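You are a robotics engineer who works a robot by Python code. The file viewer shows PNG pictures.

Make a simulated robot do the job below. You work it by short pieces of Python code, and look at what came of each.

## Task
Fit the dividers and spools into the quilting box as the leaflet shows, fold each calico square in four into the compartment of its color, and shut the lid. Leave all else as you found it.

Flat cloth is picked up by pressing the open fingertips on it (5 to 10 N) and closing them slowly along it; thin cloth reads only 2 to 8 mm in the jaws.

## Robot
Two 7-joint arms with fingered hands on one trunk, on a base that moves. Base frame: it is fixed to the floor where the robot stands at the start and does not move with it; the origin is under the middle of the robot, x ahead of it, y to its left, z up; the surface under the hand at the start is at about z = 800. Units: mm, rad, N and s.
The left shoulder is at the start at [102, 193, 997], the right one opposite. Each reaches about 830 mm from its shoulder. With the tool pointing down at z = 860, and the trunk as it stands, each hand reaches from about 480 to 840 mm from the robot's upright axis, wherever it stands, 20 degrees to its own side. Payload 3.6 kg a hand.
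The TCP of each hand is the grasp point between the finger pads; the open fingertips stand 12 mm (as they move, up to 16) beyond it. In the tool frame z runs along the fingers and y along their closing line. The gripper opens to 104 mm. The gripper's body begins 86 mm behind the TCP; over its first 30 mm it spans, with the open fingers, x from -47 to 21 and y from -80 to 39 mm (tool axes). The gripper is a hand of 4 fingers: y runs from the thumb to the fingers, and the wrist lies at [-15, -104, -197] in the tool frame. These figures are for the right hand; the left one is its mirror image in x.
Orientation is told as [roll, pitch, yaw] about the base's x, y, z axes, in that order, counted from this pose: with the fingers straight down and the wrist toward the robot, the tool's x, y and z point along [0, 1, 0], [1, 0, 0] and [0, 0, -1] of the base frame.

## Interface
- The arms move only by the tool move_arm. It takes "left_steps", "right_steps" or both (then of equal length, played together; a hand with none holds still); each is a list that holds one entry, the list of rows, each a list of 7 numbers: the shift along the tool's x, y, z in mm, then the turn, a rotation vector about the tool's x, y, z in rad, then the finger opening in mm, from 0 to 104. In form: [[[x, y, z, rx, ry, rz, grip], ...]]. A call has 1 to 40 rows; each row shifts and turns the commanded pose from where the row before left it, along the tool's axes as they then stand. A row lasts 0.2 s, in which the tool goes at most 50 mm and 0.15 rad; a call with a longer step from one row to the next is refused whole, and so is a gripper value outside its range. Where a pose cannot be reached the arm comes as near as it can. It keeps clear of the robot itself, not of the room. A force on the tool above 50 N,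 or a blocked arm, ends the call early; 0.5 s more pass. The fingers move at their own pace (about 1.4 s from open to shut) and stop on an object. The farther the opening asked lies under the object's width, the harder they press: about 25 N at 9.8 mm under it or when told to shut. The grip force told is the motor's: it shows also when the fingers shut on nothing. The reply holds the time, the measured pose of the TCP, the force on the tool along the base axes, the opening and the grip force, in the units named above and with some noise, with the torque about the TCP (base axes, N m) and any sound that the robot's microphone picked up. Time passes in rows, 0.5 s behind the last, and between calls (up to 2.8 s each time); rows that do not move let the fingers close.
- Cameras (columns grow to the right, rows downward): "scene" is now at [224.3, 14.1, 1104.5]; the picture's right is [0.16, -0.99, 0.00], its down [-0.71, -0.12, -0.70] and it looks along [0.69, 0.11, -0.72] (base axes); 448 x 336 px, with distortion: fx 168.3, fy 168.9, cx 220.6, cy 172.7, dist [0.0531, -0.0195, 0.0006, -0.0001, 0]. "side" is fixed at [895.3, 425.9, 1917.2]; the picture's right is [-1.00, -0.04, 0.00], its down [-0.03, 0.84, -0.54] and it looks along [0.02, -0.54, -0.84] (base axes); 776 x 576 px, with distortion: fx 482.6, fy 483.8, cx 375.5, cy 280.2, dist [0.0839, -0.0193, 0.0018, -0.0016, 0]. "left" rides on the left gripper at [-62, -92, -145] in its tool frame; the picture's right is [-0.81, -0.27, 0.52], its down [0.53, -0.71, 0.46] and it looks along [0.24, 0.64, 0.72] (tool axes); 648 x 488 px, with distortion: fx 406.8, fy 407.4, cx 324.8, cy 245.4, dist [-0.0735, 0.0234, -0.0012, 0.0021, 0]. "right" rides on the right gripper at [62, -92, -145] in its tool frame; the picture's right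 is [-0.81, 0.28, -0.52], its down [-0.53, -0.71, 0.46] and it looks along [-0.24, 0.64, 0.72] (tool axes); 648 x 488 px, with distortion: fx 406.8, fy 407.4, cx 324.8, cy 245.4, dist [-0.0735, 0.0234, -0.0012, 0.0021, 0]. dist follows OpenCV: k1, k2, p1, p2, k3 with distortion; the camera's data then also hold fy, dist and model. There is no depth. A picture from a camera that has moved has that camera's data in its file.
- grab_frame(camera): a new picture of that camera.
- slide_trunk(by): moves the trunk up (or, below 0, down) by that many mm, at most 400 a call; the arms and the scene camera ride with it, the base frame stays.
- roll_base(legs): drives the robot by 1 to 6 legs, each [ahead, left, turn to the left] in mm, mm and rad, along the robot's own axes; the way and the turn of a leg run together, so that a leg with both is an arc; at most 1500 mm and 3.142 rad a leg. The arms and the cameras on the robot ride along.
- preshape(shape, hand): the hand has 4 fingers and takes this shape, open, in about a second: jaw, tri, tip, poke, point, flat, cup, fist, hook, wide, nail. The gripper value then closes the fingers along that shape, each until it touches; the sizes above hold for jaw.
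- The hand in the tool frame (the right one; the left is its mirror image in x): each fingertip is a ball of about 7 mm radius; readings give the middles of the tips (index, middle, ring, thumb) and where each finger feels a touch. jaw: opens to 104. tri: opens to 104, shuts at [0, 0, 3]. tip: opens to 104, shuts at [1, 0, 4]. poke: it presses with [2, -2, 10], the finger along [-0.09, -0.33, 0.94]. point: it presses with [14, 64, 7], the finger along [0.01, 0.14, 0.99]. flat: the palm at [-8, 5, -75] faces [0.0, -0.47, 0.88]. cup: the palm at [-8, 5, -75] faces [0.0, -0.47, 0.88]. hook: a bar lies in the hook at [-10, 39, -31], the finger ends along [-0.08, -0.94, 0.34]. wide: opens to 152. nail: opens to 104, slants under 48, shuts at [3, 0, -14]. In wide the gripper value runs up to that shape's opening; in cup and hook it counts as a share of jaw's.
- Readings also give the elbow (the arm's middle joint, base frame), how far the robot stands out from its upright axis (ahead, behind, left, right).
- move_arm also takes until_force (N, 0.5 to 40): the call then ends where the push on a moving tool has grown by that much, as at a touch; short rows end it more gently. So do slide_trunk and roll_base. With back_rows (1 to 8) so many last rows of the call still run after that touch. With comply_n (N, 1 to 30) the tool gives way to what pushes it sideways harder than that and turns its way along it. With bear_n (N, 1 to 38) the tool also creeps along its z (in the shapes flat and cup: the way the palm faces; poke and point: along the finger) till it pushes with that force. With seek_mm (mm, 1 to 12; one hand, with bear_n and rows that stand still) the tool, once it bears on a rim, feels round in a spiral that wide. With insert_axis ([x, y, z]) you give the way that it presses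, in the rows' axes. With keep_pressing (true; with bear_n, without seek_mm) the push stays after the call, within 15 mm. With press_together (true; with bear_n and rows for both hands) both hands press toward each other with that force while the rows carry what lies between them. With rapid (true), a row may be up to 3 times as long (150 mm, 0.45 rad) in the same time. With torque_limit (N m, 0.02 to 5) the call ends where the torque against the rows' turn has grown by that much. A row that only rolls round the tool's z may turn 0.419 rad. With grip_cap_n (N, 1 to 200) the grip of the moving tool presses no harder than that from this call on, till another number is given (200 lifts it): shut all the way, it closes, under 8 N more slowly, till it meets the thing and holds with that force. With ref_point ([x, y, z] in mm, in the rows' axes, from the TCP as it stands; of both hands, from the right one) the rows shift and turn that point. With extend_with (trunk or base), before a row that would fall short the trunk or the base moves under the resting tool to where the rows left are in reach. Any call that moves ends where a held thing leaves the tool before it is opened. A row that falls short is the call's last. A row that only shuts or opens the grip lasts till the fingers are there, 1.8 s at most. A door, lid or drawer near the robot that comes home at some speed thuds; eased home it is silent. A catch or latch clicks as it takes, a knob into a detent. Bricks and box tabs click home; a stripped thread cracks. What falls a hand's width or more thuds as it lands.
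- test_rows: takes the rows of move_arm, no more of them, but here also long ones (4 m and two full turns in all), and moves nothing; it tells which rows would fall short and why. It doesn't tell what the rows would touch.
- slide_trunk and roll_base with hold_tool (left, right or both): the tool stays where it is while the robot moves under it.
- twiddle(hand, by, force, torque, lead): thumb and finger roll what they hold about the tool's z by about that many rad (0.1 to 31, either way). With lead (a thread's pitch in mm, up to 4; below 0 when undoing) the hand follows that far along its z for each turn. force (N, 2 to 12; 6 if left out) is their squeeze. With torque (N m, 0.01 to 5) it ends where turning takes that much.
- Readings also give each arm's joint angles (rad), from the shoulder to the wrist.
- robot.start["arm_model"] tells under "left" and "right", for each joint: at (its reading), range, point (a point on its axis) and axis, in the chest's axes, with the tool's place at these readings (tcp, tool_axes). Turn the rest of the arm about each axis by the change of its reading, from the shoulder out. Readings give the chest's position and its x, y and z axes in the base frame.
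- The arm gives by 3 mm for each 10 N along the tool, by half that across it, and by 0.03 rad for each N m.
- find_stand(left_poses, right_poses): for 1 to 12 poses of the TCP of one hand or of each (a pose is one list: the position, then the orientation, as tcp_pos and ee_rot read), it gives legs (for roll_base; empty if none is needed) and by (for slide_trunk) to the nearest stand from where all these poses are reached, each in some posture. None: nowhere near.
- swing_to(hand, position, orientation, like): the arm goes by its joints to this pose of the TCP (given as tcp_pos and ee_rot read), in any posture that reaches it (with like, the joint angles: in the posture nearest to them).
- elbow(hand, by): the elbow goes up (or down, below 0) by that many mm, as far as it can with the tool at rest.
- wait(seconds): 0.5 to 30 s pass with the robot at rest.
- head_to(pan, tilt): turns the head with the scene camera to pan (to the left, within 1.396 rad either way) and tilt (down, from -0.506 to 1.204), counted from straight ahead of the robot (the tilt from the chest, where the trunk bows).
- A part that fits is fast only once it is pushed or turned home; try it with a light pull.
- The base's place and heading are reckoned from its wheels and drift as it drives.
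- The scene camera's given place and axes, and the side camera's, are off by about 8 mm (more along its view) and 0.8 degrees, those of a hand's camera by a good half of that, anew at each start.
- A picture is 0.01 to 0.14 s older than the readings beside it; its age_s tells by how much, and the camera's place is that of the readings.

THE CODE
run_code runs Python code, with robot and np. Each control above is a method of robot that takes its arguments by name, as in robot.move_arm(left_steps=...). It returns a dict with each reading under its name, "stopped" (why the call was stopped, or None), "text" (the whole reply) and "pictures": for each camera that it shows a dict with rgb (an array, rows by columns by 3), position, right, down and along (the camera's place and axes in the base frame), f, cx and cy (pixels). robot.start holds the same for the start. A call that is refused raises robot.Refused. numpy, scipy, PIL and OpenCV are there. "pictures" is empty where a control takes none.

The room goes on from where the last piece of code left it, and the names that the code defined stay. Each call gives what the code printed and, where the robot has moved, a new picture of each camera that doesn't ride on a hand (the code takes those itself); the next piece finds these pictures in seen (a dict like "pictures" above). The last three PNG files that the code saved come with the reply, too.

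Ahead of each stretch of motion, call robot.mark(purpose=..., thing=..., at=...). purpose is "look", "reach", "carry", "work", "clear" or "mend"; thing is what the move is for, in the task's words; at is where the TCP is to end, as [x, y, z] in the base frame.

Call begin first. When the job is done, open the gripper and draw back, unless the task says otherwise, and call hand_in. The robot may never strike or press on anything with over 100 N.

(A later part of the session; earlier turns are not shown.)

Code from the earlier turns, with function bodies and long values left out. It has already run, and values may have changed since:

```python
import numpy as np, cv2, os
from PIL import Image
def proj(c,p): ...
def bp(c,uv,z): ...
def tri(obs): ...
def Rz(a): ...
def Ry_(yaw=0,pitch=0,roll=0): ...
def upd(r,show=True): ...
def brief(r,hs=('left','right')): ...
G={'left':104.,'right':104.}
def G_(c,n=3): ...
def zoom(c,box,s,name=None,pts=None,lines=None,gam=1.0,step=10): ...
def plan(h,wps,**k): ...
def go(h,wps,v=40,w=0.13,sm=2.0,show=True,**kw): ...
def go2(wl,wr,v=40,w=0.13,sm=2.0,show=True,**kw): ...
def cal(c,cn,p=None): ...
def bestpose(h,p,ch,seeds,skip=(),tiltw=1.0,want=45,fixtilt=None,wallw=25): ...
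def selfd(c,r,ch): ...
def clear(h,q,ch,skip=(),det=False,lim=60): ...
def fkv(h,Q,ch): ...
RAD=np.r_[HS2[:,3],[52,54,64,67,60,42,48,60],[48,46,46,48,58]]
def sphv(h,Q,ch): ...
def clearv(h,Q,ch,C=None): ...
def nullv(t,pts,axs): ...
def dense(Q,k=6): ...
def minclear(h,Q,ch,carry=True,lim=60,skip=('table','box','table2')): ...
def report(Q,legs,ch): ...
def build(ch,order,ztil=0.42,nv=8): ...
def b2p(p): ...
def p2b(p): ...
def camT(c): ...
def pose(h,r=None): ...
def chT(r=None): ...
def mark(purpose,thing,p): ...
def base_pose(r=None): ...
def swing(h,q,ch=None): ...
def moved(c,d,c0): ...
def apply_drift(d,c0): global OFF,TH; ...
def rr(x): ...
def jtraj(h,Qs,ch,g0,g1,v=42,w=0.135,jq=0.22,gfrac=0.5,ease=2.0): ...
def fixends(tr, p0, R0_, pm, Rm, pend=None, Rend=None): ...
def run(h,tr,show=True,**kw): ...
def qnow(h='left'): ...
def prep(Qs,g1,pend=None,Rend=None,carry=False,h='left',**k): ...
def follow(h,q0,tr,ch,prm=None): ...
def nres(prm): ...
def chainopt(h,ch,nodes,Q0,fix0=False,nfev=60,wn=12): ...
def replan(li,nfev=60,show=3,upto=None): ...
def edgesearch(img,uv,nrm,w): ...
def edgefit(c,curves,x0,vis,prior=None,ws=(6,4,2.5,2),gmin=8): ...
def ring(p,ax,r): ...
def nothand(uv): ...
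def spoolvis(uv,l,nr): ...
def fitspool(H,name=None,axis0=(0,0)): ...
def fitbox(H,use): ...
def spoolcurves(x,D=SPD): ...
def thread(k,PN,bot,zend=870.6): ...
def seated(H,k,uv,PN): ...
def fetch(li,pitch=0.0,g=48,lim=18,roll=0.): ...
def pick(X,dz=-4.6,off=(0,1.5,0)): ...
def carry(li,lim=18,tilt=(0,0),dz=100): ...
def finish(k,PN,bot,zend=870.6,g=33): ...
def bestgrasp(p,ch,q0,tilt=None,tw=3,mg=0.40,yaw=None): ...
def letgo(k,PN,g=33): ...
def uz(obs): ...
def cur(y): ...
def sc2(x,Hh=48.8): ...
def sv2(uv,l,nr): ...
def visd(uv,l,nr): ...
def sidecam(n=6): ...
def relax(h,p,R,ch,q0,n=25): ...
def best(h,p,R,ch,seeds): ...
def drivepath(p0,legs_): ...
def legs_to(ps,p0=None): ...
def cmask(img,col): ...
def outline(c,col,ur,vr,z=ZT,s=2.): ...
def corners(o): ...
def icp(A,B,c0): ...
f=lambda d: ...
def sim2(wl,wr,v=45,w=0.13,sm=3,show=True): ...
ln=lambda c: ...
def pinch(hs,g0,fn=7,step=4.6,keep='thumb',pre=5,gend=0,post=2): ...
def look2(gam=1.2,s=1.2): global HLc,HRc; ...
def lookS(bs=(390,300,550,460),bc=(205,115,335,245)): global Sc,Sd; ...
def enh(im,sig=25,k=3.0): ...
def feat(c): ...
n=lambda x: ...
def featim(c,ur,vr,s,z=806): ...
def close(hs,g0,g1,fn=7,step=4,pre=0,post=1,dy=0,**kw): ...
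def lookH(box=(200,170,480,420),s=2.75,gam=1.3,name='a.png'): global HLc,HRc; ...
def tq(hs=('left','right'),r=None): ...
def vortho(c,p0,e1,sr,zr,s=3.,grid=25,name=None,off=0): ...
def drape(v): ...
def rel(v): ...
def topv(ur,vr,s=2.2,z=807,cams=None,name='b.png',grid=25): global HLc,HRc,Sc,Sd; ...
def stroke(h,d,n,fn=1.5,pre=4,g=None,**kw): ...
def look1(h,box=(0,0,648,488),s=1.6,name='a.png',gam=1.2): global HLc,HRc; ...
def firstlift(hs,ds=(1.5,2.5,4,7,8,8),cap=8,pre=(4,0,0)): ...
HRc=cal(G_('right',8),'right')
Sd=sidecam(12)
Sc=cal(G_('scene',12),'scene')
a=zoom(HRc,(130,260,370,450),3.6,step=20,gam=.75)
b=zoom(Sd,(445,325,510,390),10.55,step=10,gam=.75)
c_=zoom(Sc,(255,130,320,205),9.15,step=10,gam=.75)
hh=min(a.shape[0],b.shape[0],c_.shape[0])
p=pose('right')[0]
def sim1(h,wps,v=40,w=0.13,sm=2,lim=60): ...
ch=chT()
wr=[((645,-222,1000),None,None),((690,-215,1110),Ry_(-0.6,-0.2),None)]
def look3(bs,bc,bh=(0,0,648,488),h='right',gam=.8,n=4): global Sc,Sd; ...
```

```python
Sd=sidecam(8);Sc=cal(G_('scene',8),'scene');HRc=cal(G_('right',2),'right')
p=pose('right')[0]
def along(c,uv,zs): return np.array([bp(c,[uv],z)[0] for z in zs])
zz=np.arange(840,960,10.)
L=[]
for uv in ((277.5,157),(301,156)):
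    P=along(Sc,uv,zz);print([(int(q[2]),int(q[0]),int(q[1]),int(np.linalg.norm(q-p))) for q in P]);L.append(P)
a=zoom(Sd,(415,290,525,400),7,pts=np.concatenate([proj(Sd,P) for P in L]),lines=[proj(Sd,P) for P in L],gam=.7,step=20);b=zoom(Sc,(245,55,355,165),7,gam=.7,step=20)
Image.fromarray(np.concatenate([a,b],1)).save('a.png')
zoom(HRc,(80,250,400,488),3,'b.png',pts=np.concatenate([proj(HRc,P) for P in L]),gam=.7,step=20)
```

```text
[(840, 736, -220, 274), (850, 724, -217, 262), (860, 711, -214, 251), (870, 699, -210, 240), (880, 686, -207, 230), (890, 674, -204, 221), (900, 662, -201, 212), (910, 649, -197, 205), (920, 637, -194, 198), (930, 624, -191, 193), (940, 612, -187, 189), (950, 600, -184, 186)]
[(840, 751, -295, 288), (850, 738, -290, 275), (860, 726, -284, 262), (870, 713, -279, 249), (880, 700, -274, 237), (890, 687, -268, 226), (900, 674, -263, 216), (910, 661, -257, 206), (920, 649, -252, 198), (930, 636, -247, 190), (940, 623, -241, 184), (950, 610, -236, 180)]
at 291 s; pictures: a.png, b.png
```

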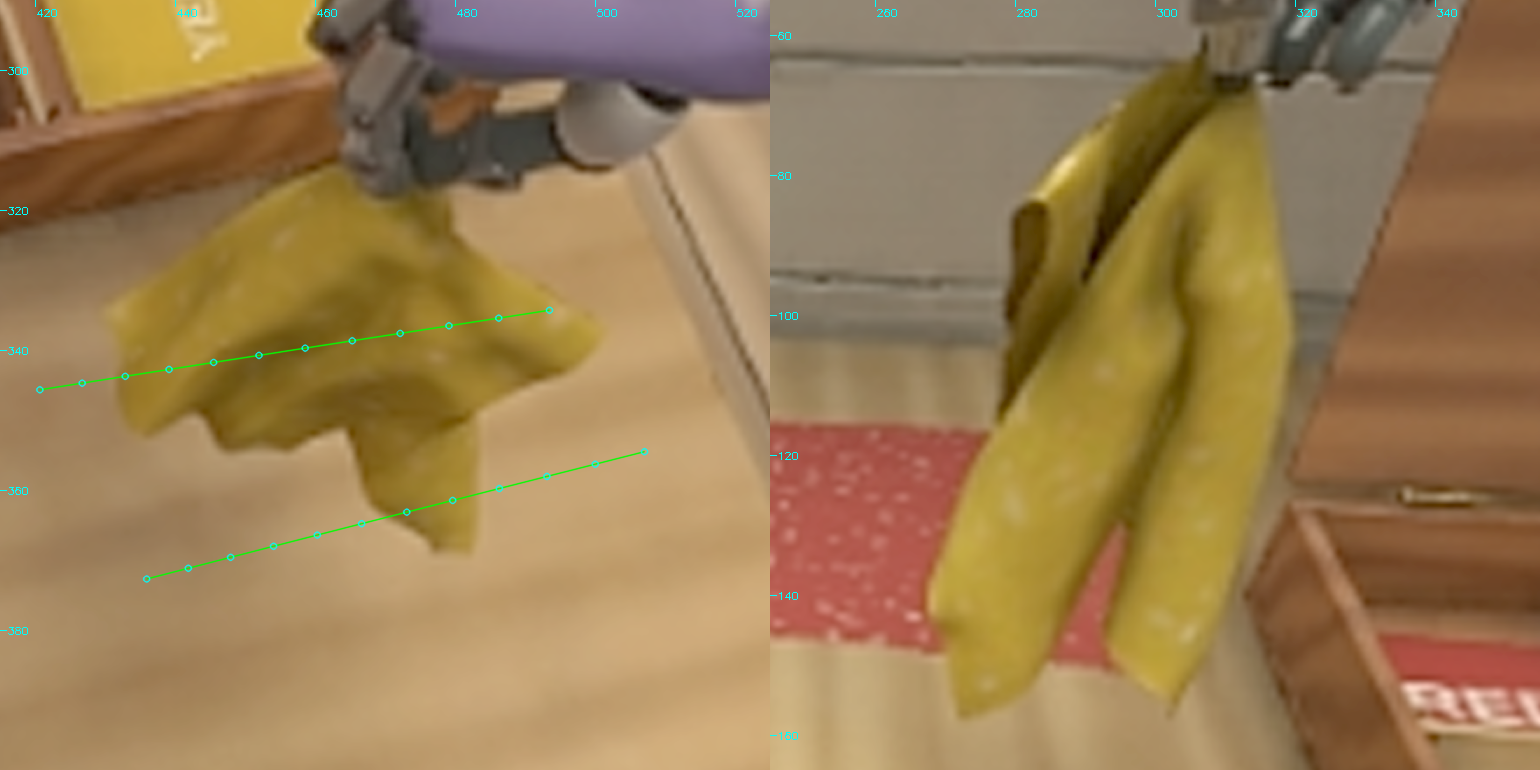

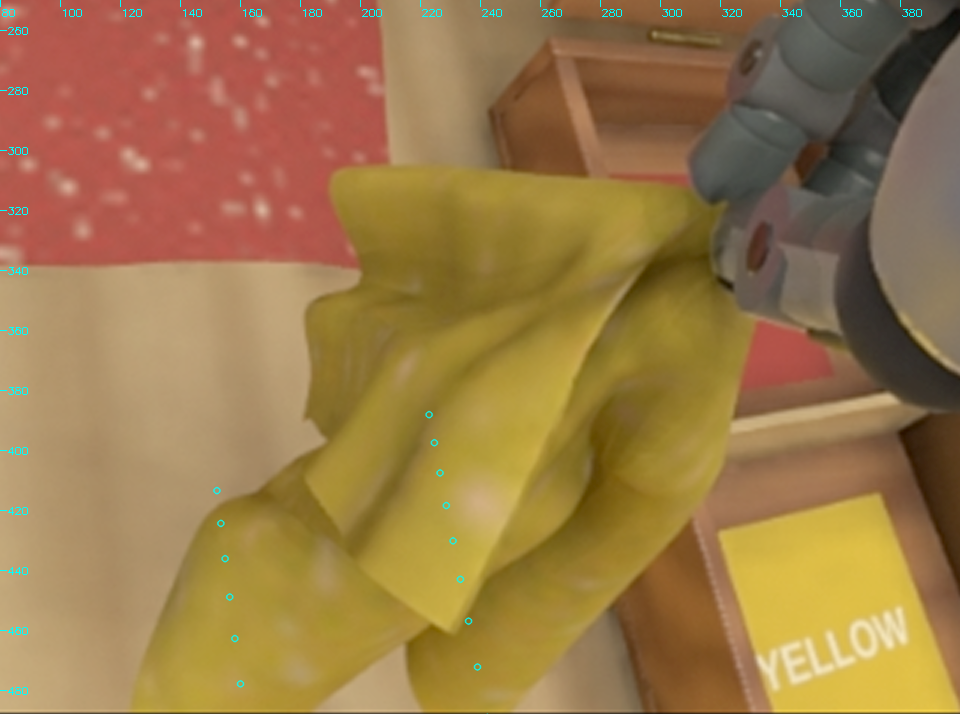

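```python
ims=[]
for i in range(14):
    g_=robot.grab_frame(camera='scene');im=g_['pictures']['scene']['rgb'];m=cmask(im,'yellow');m[:,320:]=0;m[:,:250]=0;m[170:]=0
    ims.append(zoom(im,(255,55,330,165),3,gam=.7,step=50));print(g_.get('t'),end=' ')
Image.fromarray(np.concatenate([np.concatenate(ims[:7],1),np.concatenate(ims[7:],1)],0)).save('a.png');print(g_['text'][:300])
```

```text
None None None None None None None None None None None None None None taken
at 291 s; pictures: a.png
```

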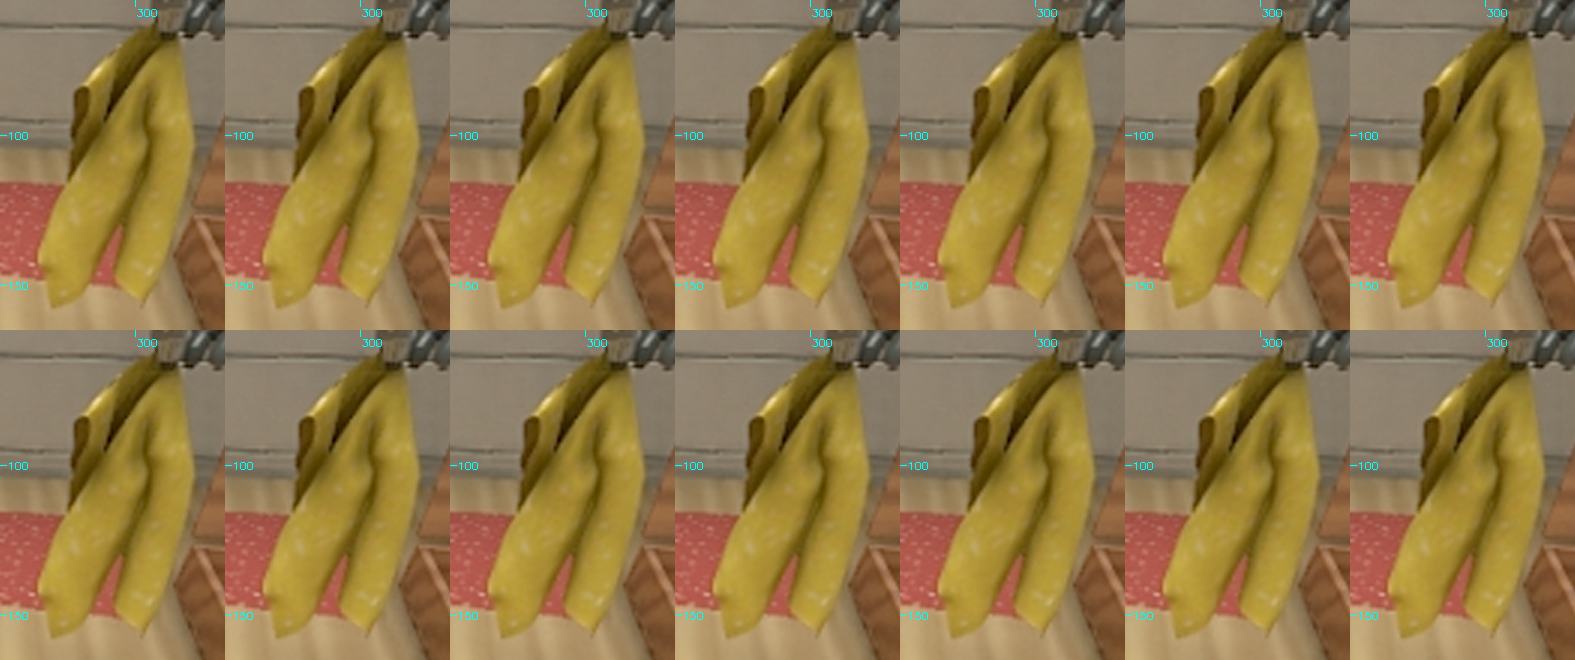

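```python
N1,res=tri([(Sc,[(272.5,157.5)]),(Sd,[(481,368.5)])]);print(N1.round(1),res)
for ro in (1.1,-1.1): print(ro,Ry_(0,0,ro)[:,2].round(2))
Rg=Ry_(0,0,-1.1) if Ry_(0,0,-1.1)[1,2]<0 else Ry_(0,0,1.1)
Pg=N1+[0,-8,18];pre=Pg-Rg[:,2]*80
wl=[((660,60,920),None,None),(pre,Rg,54)]
wl=[(pre,Rg,54)]
Q=sim1('left',wl,v=40,w=0.13)
```

```text
[ 651.1 -184.6  905.3] [1.5 1.5]
1.1 [ 0.    0.89 -0.45]
-1.1 [ 0.   -0.89 -0.45]
left 11 rows {'marg': 0.5} err 0.0 [ 1.23  0.54 -0.5   2.01  0.97 -1.    1.24] arm-arm 128 | every row is in reach
at 291 s; pictures: scene, side
```

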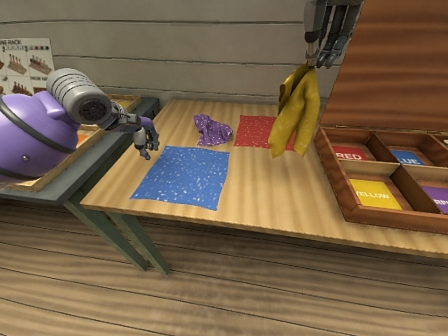

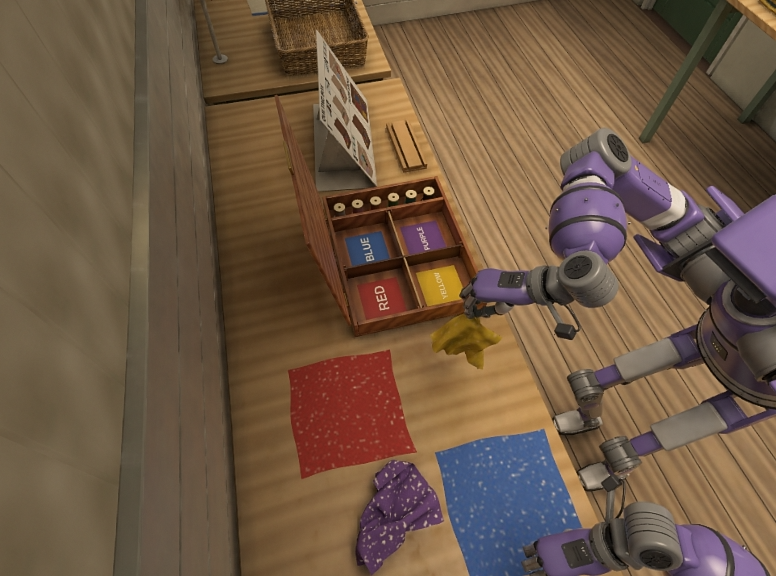

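```python
Rg=Ry_(0,0,-1.3);Pg=N1+[0,-6,16];pre=Pg-Rg[:,2]*75
wl=[(pre,Rg,54)];Q=sim1('left',wl,v=40,w=0.13)
mark('mend','yellow calico square',Pg)
r=go('left',wl)
look3((400,280,560,440),(205,60,335,200),h='left')
```

```text
left 12 rows {'table': (54, 11, 14), 'marg': 0.54} err 0.0 [ 1.07  0.53 -0.46  1.96  1.09 -0.77  1.13] arm-arm 170 | every row is in reach
t 294.2 stopped: None
  left [ 649.9 -117.8  938.1] [-1.3    0.004  0.003] F [-0.4 -0.5  0.2] M [ 0.01 -0.    0.01] w 52.5 gf 0.1 q [ 1.06  0.53 -0.45  1.96  1.09 -0.77  1.12]
  | left joints allow a turn about the tool's z of: [0.349, -2.443]
  | stops so far: 1
at 294 s; pictures: scene, side, b.png, a.png
```

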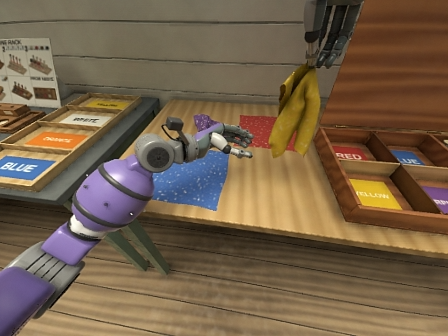

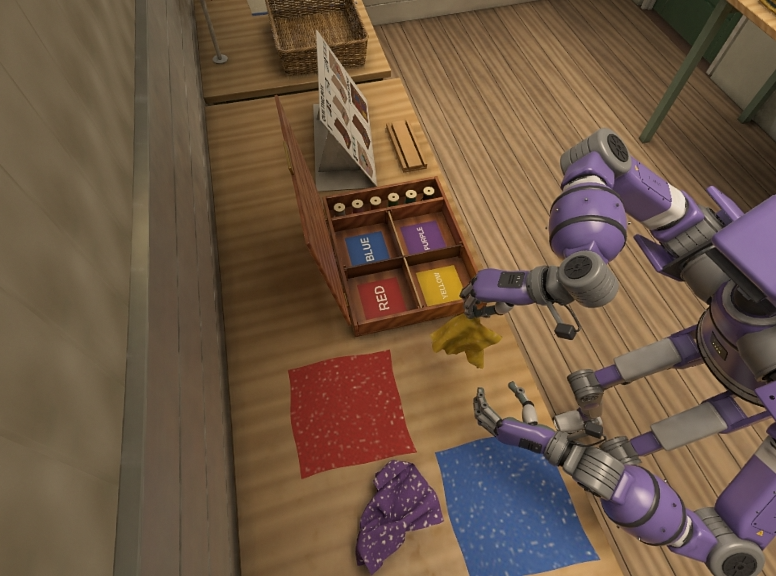

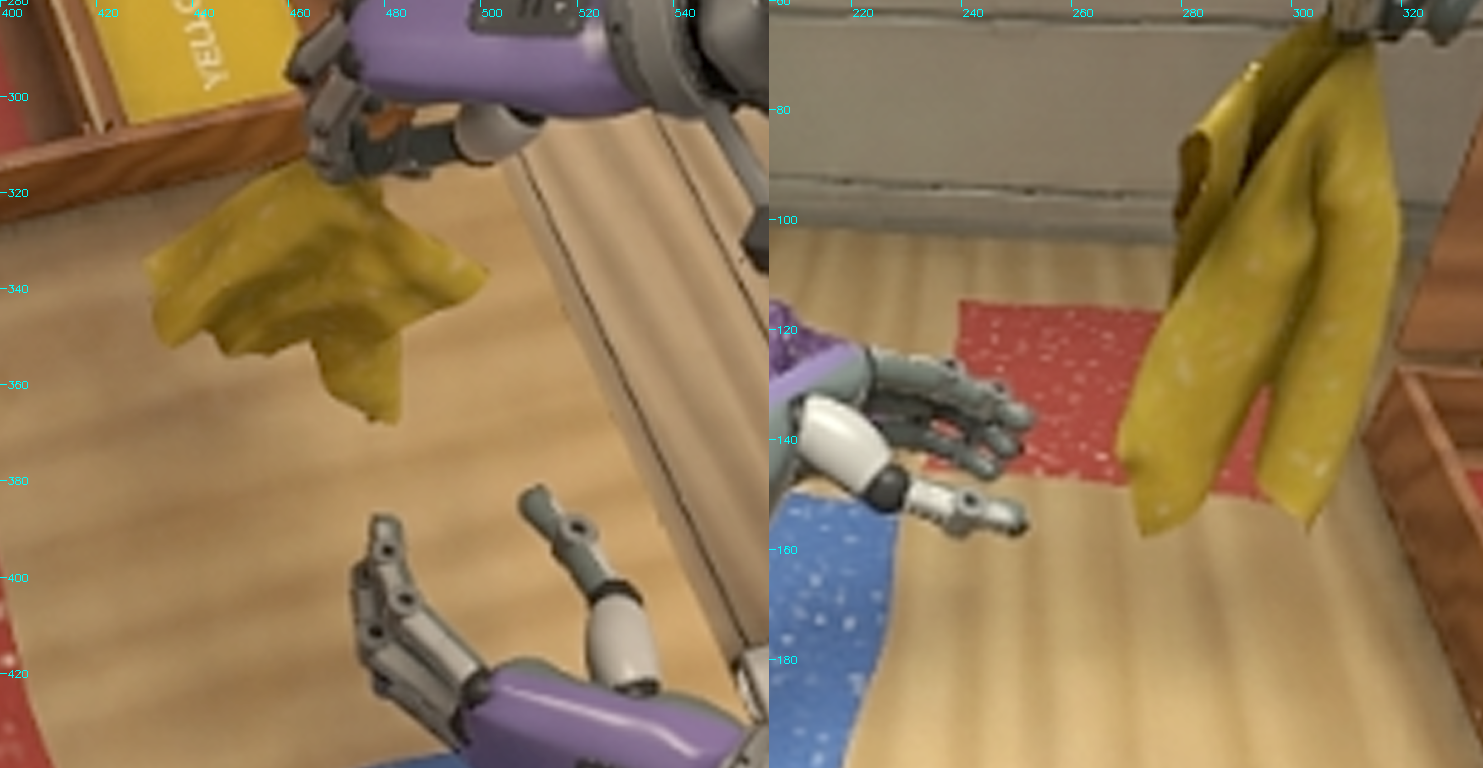

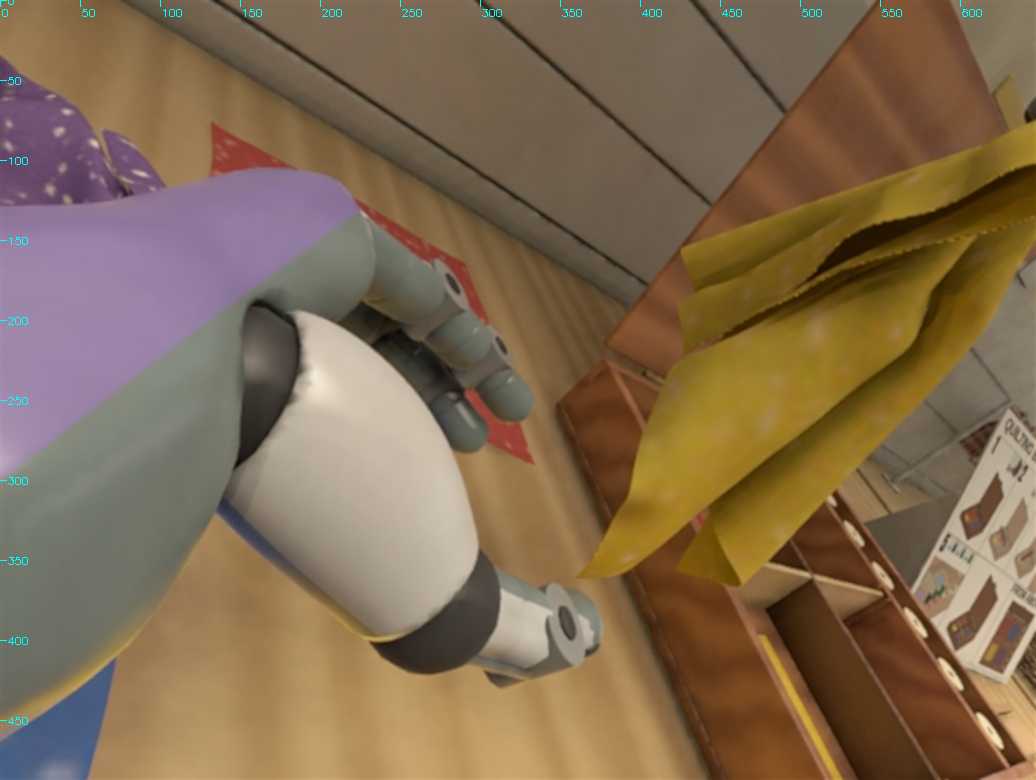

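```python
HLc=cal(G_('left',4),'left')
T0,res=tri([(HLc,[(361.5,360.5)]),(Sc,[(272.5,157.5)]),(Sd,[(481,368.5)])]);print(T0.round(1),res,tri([(HLc,[(361.5,360.5)]),(Sc,[(272.5,157.5)])]))
def edge3(cA,uvA,cB,polyB):
    # point in A, polyline in B: closest approach
    P=np.concatenate([np.linspace(polyB[i],polyB[i+1],20) for i in range(len(polyB)-1)]);best_=None
    for q in P:
        x,rs=tri([(cA,[uvA]),(cB,[q])])
        if best_ is None or sum(rs)<best_[1]: best_=(x.round(1),sum(rs),q.round(1))
    return best_
for uv in ((378,338),(392,315),(405,265)): print('L',edge3(HLc,uv,Sc,np.array([(272.5,157.5),(271.5,146),(268,141),(272,122)])))
for uv in ((388,358),(412,342),(440,320)): print('R',edge3(HLc,uv,Sc,np.array([(272.5,157.5),(281,153.5),(286,145),(295,130)])))
for uv in ((378,338),(392,315),(405,265)): print('Ls',edge3(HLc,uv,Sd,np.array([(481,368.5),(476,367),(467,361),(464,351)])))
for uv in ((388,358),(412,342),(440,320)): print('Rs',edge3(HLc,uv,Sd,np.array([(481,368.5),(482.5,362),(482.5,349)])))
a=zoom(HLc,(330,200,500,400),4,gam=.8,step=20);b=zoom(Sd,(455,340,495,380),20,gam=.8,step=10);Image.fromarray(np.concatenate([a,b],1)).save('a.png')
```

```text
[ 653.4 -183.7  902.9] [4.2 3.  2.9] (array([ 660.308, -188.037,  897.073]), array([1., 1.]))
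L (array([ 662.4, -183.6,  915.3]), np.float64(0.6), array([272. , 152.1]))
L (array([ 665.3, -178.3,  932.8]), np.float64(0.2), array([271.3, 145.7]))
L (array([ 678.9, -169.3,  957.8]), np.float64(0.8), array([269.5, 134. ]))
R (array([ 654.4, -194.5,  909.8]), np.float64(0.0), array([276.1, 155.8]))
R (array([ 660.3, -208. ,  921.6]), np.float64(0.2), array([282.3, 151.3]))
R (array([ 663.6, -213.3,  941.8]), np.float64(0.2), array([286.5, 144.2]))
Ls (array([ 663.2, -185. ,  914.8]), np.float64(0.2), array([476.3, 367.1]))
Ls (array([ 662.2, -173. ,  935.8]), np.float64(0.0), array([480.2, 368.3]))
Ls (array([ 677.2, -168.6,  958.4]), np.float64(1.8), array([476.3, 367.1]))
Rs (array([ 650.2, -185.9,  915.1]), np.float64(0.0), array([481.7, 365.4]))
Rs (array([ 650.6, -188.4,  931.7]), np.float64(0.0), array([482.5, 361.3]))
Rs (array([ 652.9, -191.7,  950.7]), np.float64(0.0), array([482.5, 356.5]))
at 294 s; pictures: a.png
```

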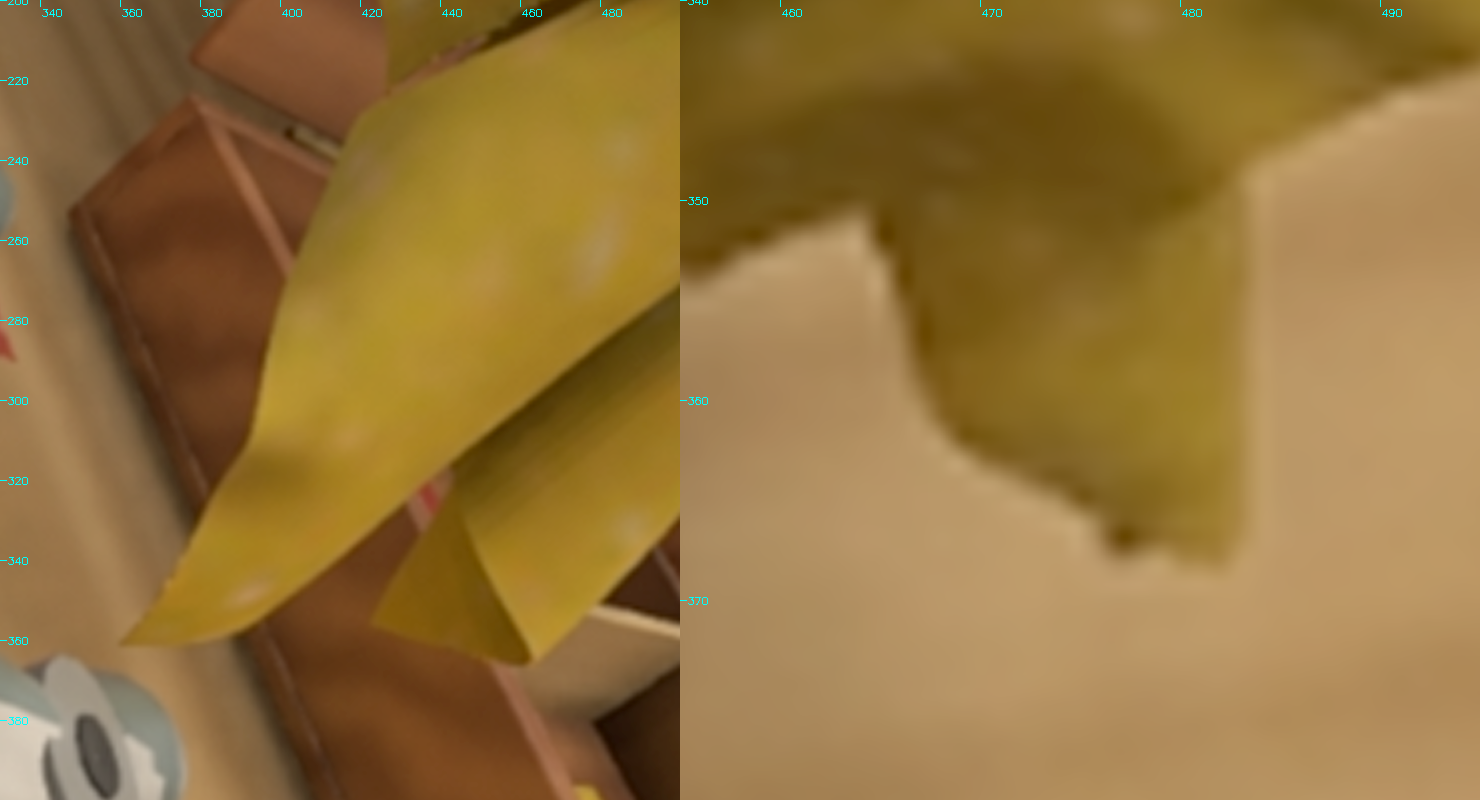

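```python
Pg=np.array([660,-195,921.])
mark('mend','yellow calico square',Pg)
r=go('left',[(Pg,None,44)],v=22,sm=1.5,show=False)
rows=[[0,0,0,0,0,0,g] for g in (34,24,16,8,0,0)]
r=robot.move_arm(left_steps=[rows],grip_cap_n=9);upd(r,False);brief(r,('left',));G['left']=0;print(r['left_fingertips'])
look3((400,280,560,440),(205,60,335,200),h='left')
```

```text
t 300.2 stopped: None
  left [ 660.  -195.4  917.3] [-1.3    0.     0.004] F [-0.6 -0.9  0.6] M [-0.02 -0.02  0.02] w 0.1 gf 4.8 q [ 1.1   0.32 -0.56  1.86  0.86 -0.76  1.18]
  | left joints allow a turn about the tool's z of: [0.349, -2.618]
  | stops so far: 1
[[-7.0, 3.7, 4.6], [11.1, 3.3, 4.2], [27.9, -0.5, 0.7], [-0.6, -8.2, 4.5]]
at 301 s; pictures: scene, side, b.png, a.png
```

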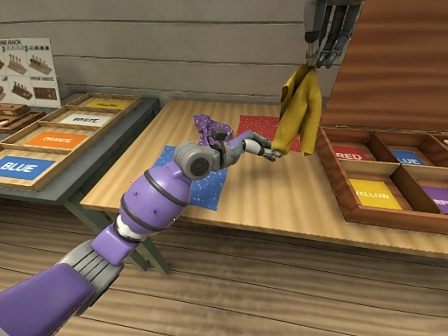

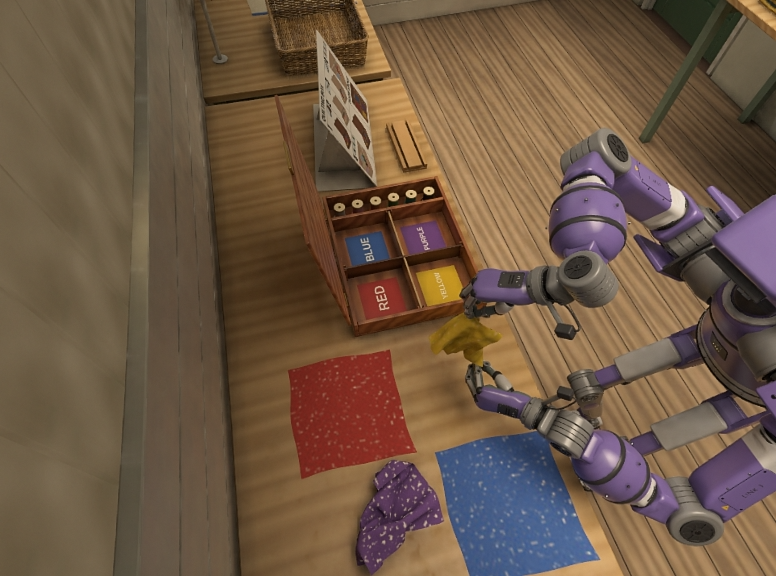

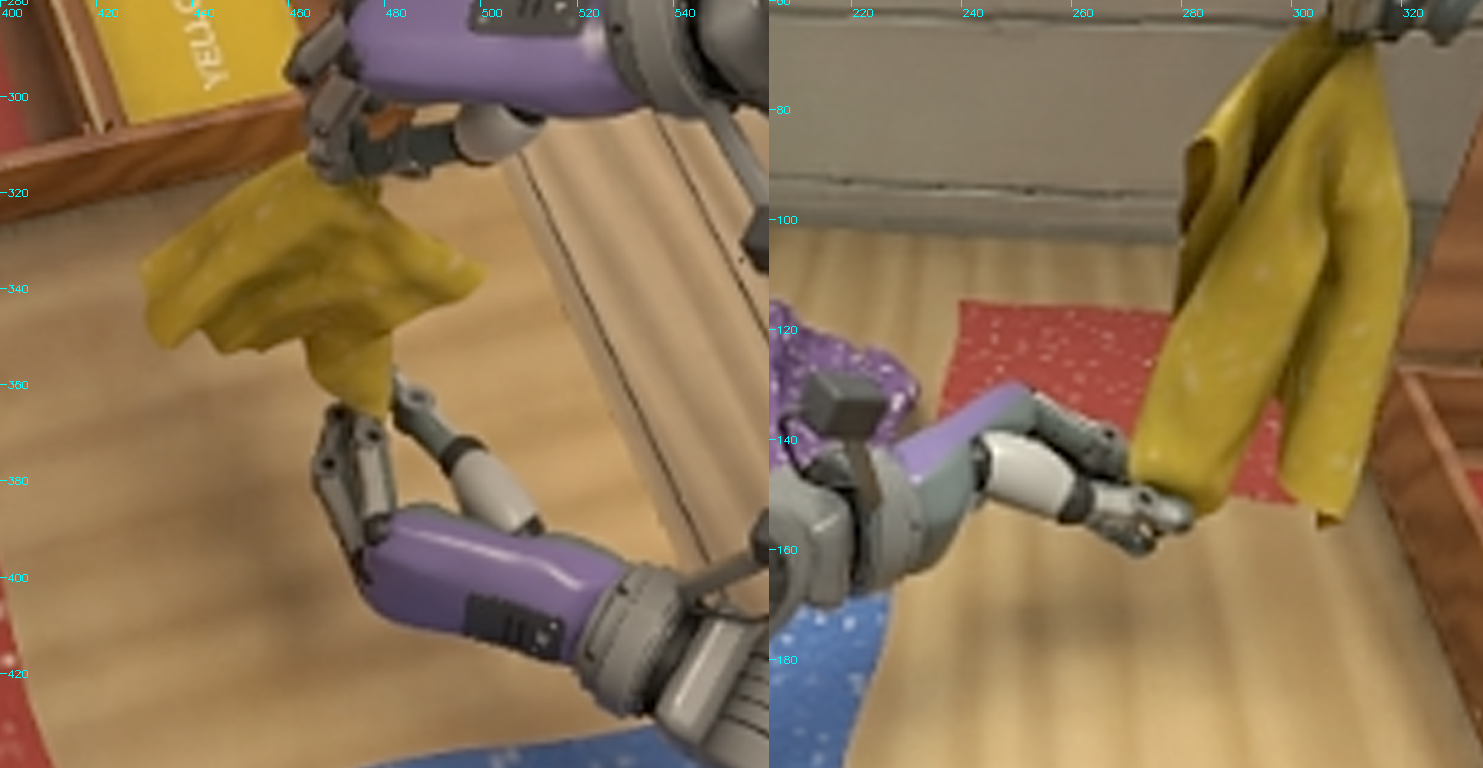

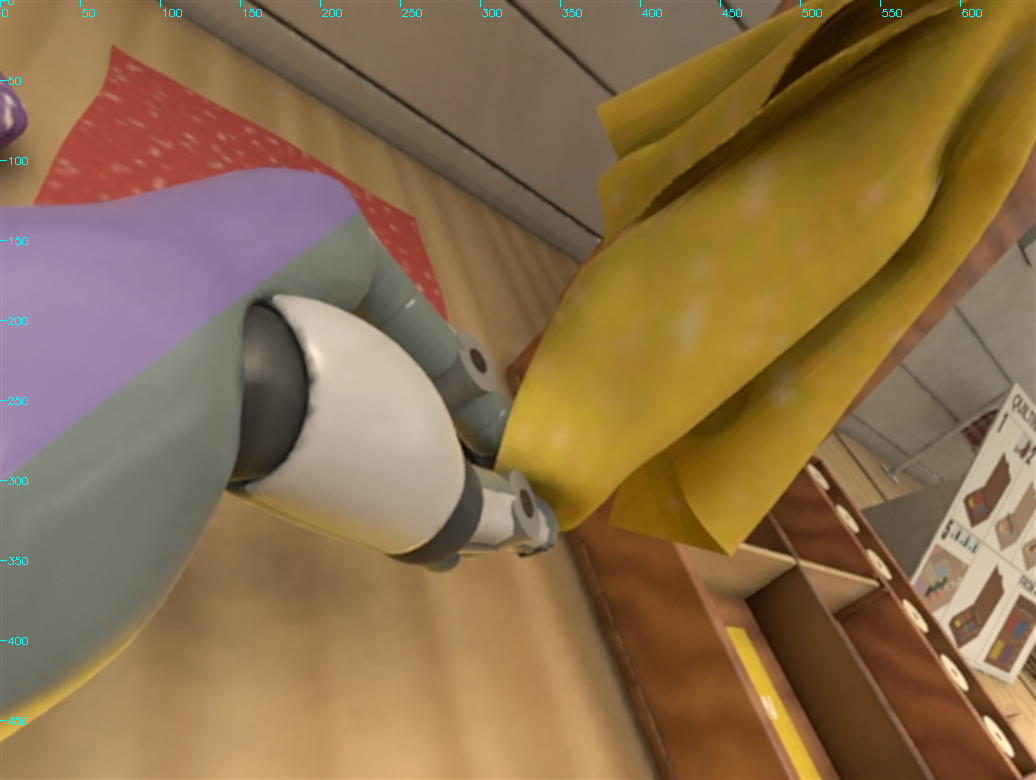

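```python
wl=[((660,-150,950),None,0),((665,-70,1060),Ry_(0,0,-0.95),0),((668,-70,1160),Ry_(0,-0.15,-0.7),0)]
Q=sim1('left',wl,v=28,w=0.1)
ch=chT()
for ro in (1.3,1.0):
  for yaw in (0,-0.4,0.4):
    o=[best('right',np.array([660,-130,920.]),Ry_(yaw,0,ro),ch,[s]) for s in ([2.0,0.6,-1.3,1.9,-2.2,0.8,-2.0],[1.2,0.5,-0.5,1.9,-2.2,0.8,-2.0],[2.0,0.6,-1.3,1.9,1.0,-0.8,1.2])]
    print(ro,yaw,[(round(m,2),q.round(1).tolist()) for m,q in o if m>0.05])
```

```text
left 13 rows {'table': (33, 0, 15), 'marg': 0.47} err 0.0 [ 1.96  0.53 -0.56  1.81  1.12 -1.54  1.17] arm-arm 20 | every row is in reach
1.3 0 [(np.float64(0.63), [1.5, 0.9, -1.1, 1.9, -1.9, 0.2, -1.8]), (np.float64(0.63), [1.6, 0.9, -1.2, 1.9, -2.0, 0.2, -1.7]), (np.float64(0.63), [1.8, 0.9, -1.5, 1.9, 0.4, -0.1, 2.3])]
1.3 -0.4 [(np.float64(0.17), [0.8, -0.2, -0.0, 2.1, -2.7, 1.1, -2.2]), (np.float64(0.17), [0.8, -0.1, -0.1, 2.1, -2.7, 1.1, -2.2]), (np.float64(0.37), [1.5, 0.9, -1.2, 2.1, -0.1, -0.7, 2.6])]
1.3 0.4 [(np.float64(0.26), [1.2, 0.3, -0.2, 1.5, -1.6, 1.3, -2.7]), (np.float64(0.26), [1.2, 0.3, -0.2, 1.5, -1.6, 1.3, -2.7]), (np.float64(0.94), [1.3, 0.5, -0.6, 1.5, 1.9, -1.0, 0.4])]
1.0 0 [(np.float64(0.57), [1.1, 0.3, -0.2, 1.9, -2.3, 1.3, -2.3]), (np.float64(0.57), [1.1, 0.3, -0.2, 1.9, -2.3, 1.3, -2.2]), (np.float64(0.57), [2.3, 0.9, -2.0, 1.9, 0.6, -0.2, 2.2])]
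1.0 -0.4 [(np.float64(0.1), [1.3, 0.6, -0.8, 2.2, -2.8, 1.1, -1.3]), (np.float64(0.1), [1.3, 0.7, -0.9, 2.2, -2.8, 1.1, -1.2]), (np.float64(0.35), [0.9, -0.0, -0.2, 2.2, 0.3, -1.4, 1.1])]
1.0 0.4 [(np.float64(0.36), [1.4, 0.5, -0.6, 1.6, -1.6, 1.1, -2.6]), (np.float64(0.36), [1.4, 0.5, -0.6, 1.6, -1.6, 1.1, -2.6]), (np.float64(0.93), [1.4, 0.6, -0.7, 1.6, 1.6, -1.0, 0.5])]
at 302 s; pictures: scene, side
```

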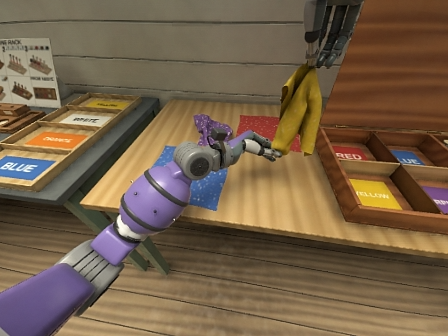

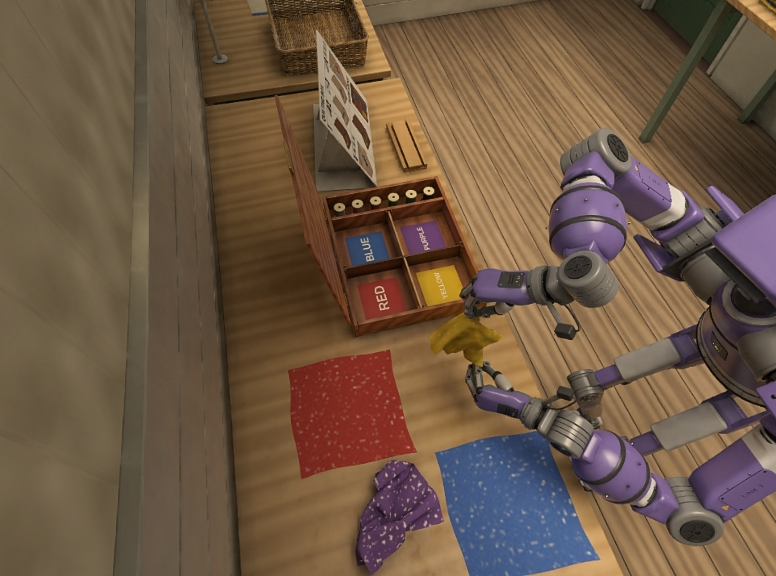

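```python
wl=[((660,-140,950),None,0),((665,-80,1060),Ry_(0,0,-1.0),0),((668,-105,1165),Ry_(0,-0.1,-0.8),0)]
wr=[((690,-225,1095),Ry_(-0.35,-0.15,0.25),0),((688,-235,1025),Ry_(0,0,0.85),0)]
o=sim2(wl,wr,v=26,w=0.1,sm=2)
tl,tr_=fkv('left',o['left'],chT())[0],fkv('right',o['right'],chT())[0];print(np.linalg.norm(tl-tr_,axis=1).round(0))
```

```text
left 14 rows {'table': (32, 0, 15), 'marg': 0.5} err 0.0 [ 1.95  0.46 -0.57  1.78  1.12 -1.5   1.26]
right 14 rows {'marg': 0.2} err 0.0 [ 2.14  1.04 -1.37  1.79 -1.48  0.75 -2.12]
arm-arm 129 ['every row is in reach', 'left fingertips at the last pose, as now bent (base frame): [[663.0, 64.0, 1165.0], [661.0, 76.0, 1153.0], [655.0, 89.0, 1142.0], [654.0, 68.0, 1158.0]]', 'right fingertips at the last pose, as now bent (base frame): [[718.0, -42.0, 1026.0], [720.0, -54.0, 1014.0], [721.0, -67.0, 1003.0], [710.0, -52.0, 1024.0]]']
[189. 182. 175. 166. 155. 145. 141. 144. 148. 151. 159. 174. 187. 192.]
at 302 s; pictures: scene, side
```

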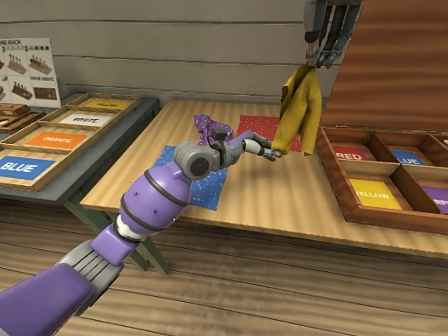

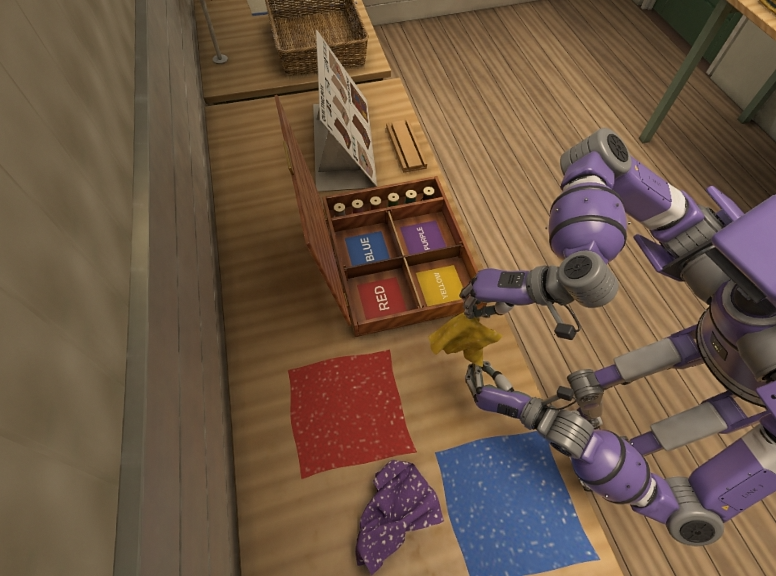

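```python
wr[-1]=((686,-228,1030),Ry_(0,0,0.85),0)
mark('mend','yellow calico square',(668,-105,1165))
r=go2(wl,wr,v=26,w=0.1,sm=2);print(r['left_fingertips'])
look2();look3((400,260,600,460),(170,0,370,200),h=None)
```

```text
t 304.8 stopped: None
  left [ 669.4 -103.5 1162.9] [-0.797 -0.097  0.004] F [-0.1 -0.5 -0.5] M [-0.01 -0.03 -0.02] w 0.1 gf 9.2 q [ 1.94  0.46 -0.56  1.78  1.11 -1.51  1.25]
  right [ 685.1 -228.4 1030. ] [ 0.853  0.003 -0.007] F [-0.8 -0.4 -0.2] M [-0.    0.02  0.  ] w 3.8 gf 8.5 q [ 2.2   1.04 -1.43  1.81 -1.49  0.72 -2.07]
  | left joints allow a turn about the tool's z of: [2.443, -1.92]
  | right joints allow a turn about the tool's z of: [2.269, -0.524]
  | stops so far: 1
[[-7.3, 3.7, 3.9], [11.2, 2.8, 3.6], [27.9, -0.5, 0.7], [2.0, -5.5, 3.5]]
at 306 s; pictures: scene, side, a.png, b.png
```

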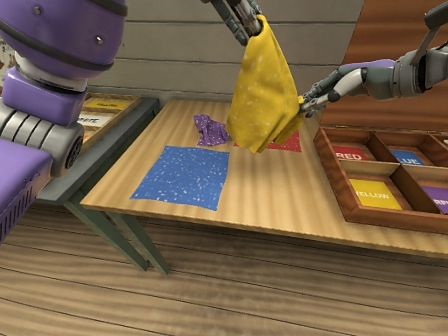

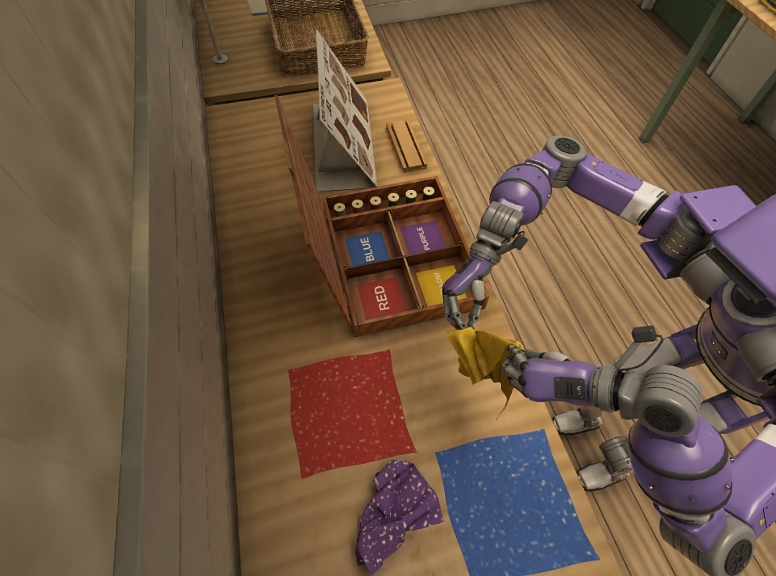

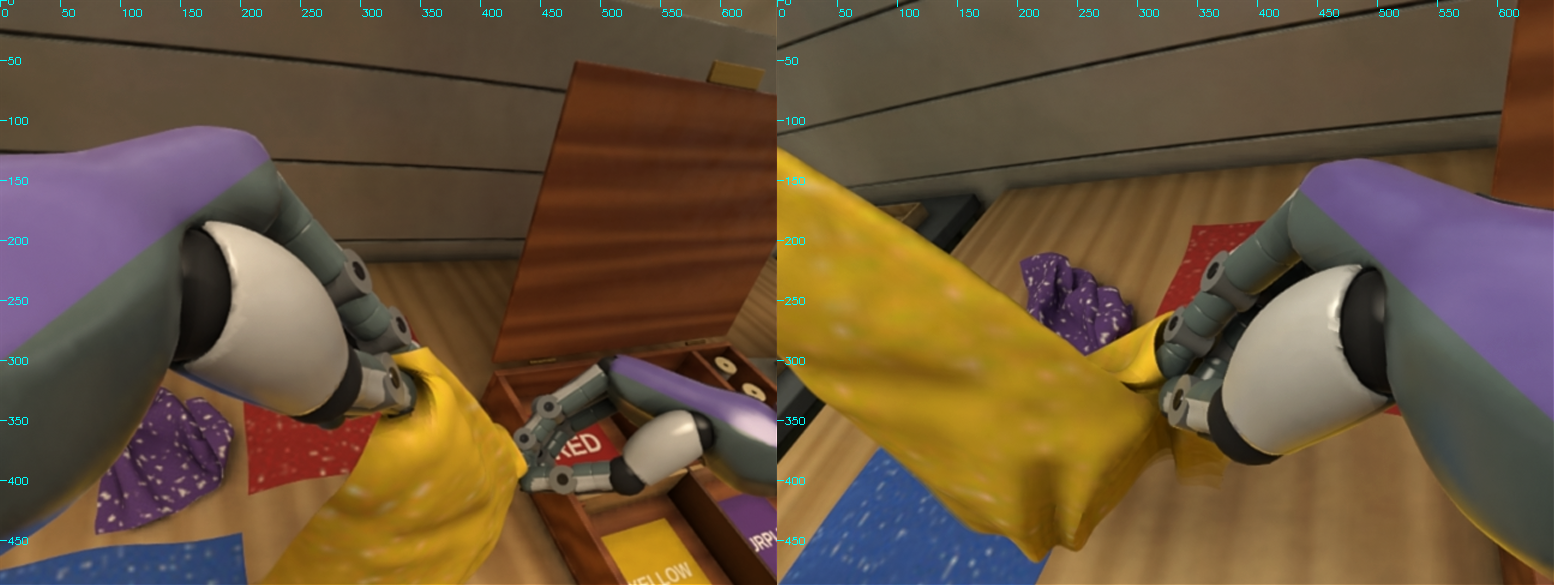

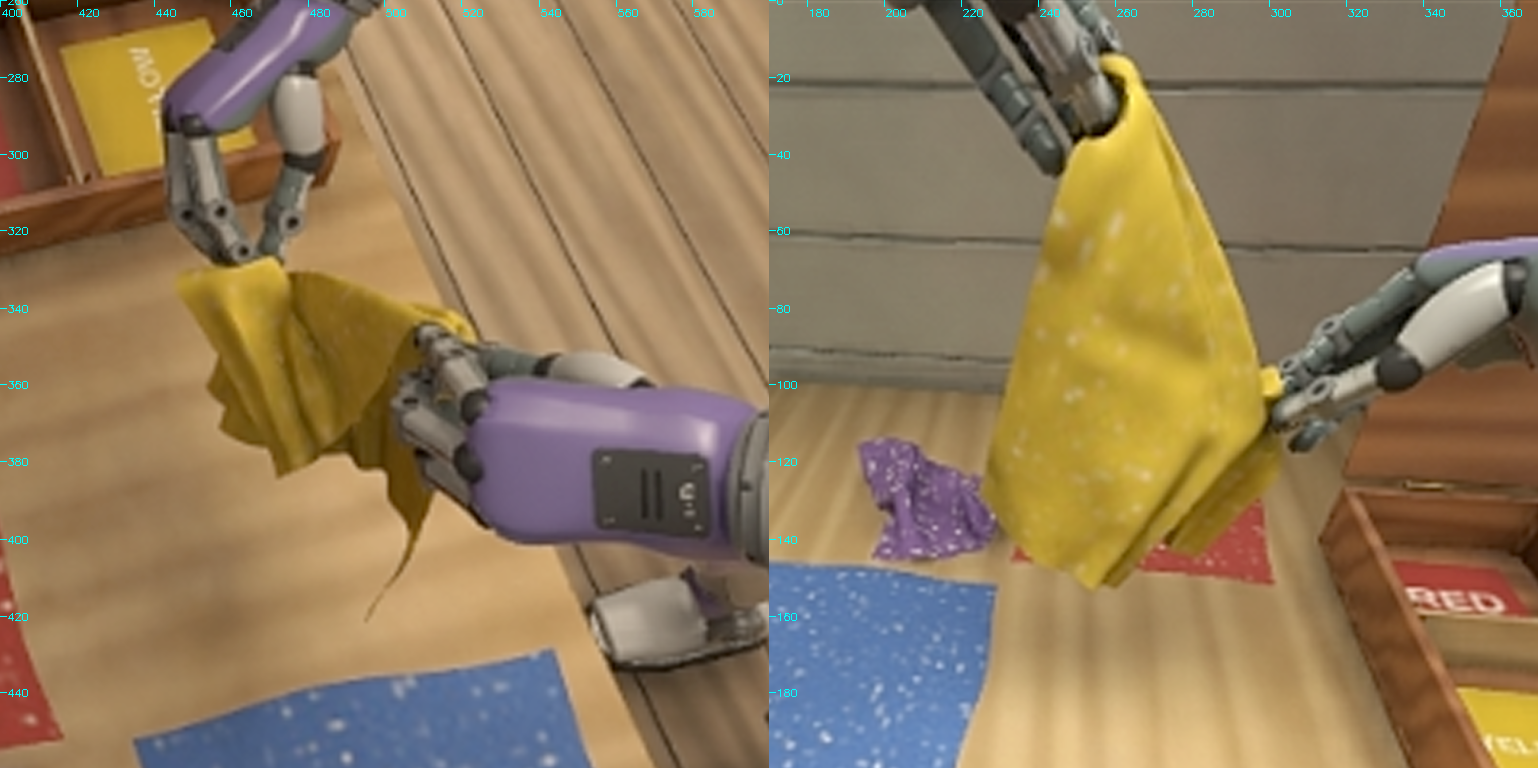

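```python
wr=[((686,-230,1030),None,24,1),((682,-262,1030),None,44,14),((670,-275,975),Ry_(0,0,1.25),50,20)]
Q=sim1('right',wr,v=20,sm=1.5)
mark('mend','yellow calico square',(670,-275,975))
r=go('right',wr,v=20,sm=1.5)
```

```text
right 9 rows {'marg': 0.23} err 0.0 [ 1.65  1.19 -1.14  1.76 -0.8   0.45 -2.77] arm-arm 169 | every row is in reach
t 309.1 stopped: None
  right [ 669.1 -274.7  973.4] [ 1.252  0.001 -0.006] F [-0.7 -0.3  0. ] M [-0.01 -0.04  0.02] w 49.5 gf 0.0 q [ 1.71  1.2  -1.22  1.77 -0.74  0.42 -2.81]
  | right joints allow a turn about the tool's z of: [2.618, -0.175]
  | stops so far: 1
at 309 s; pictures: scene, side
```

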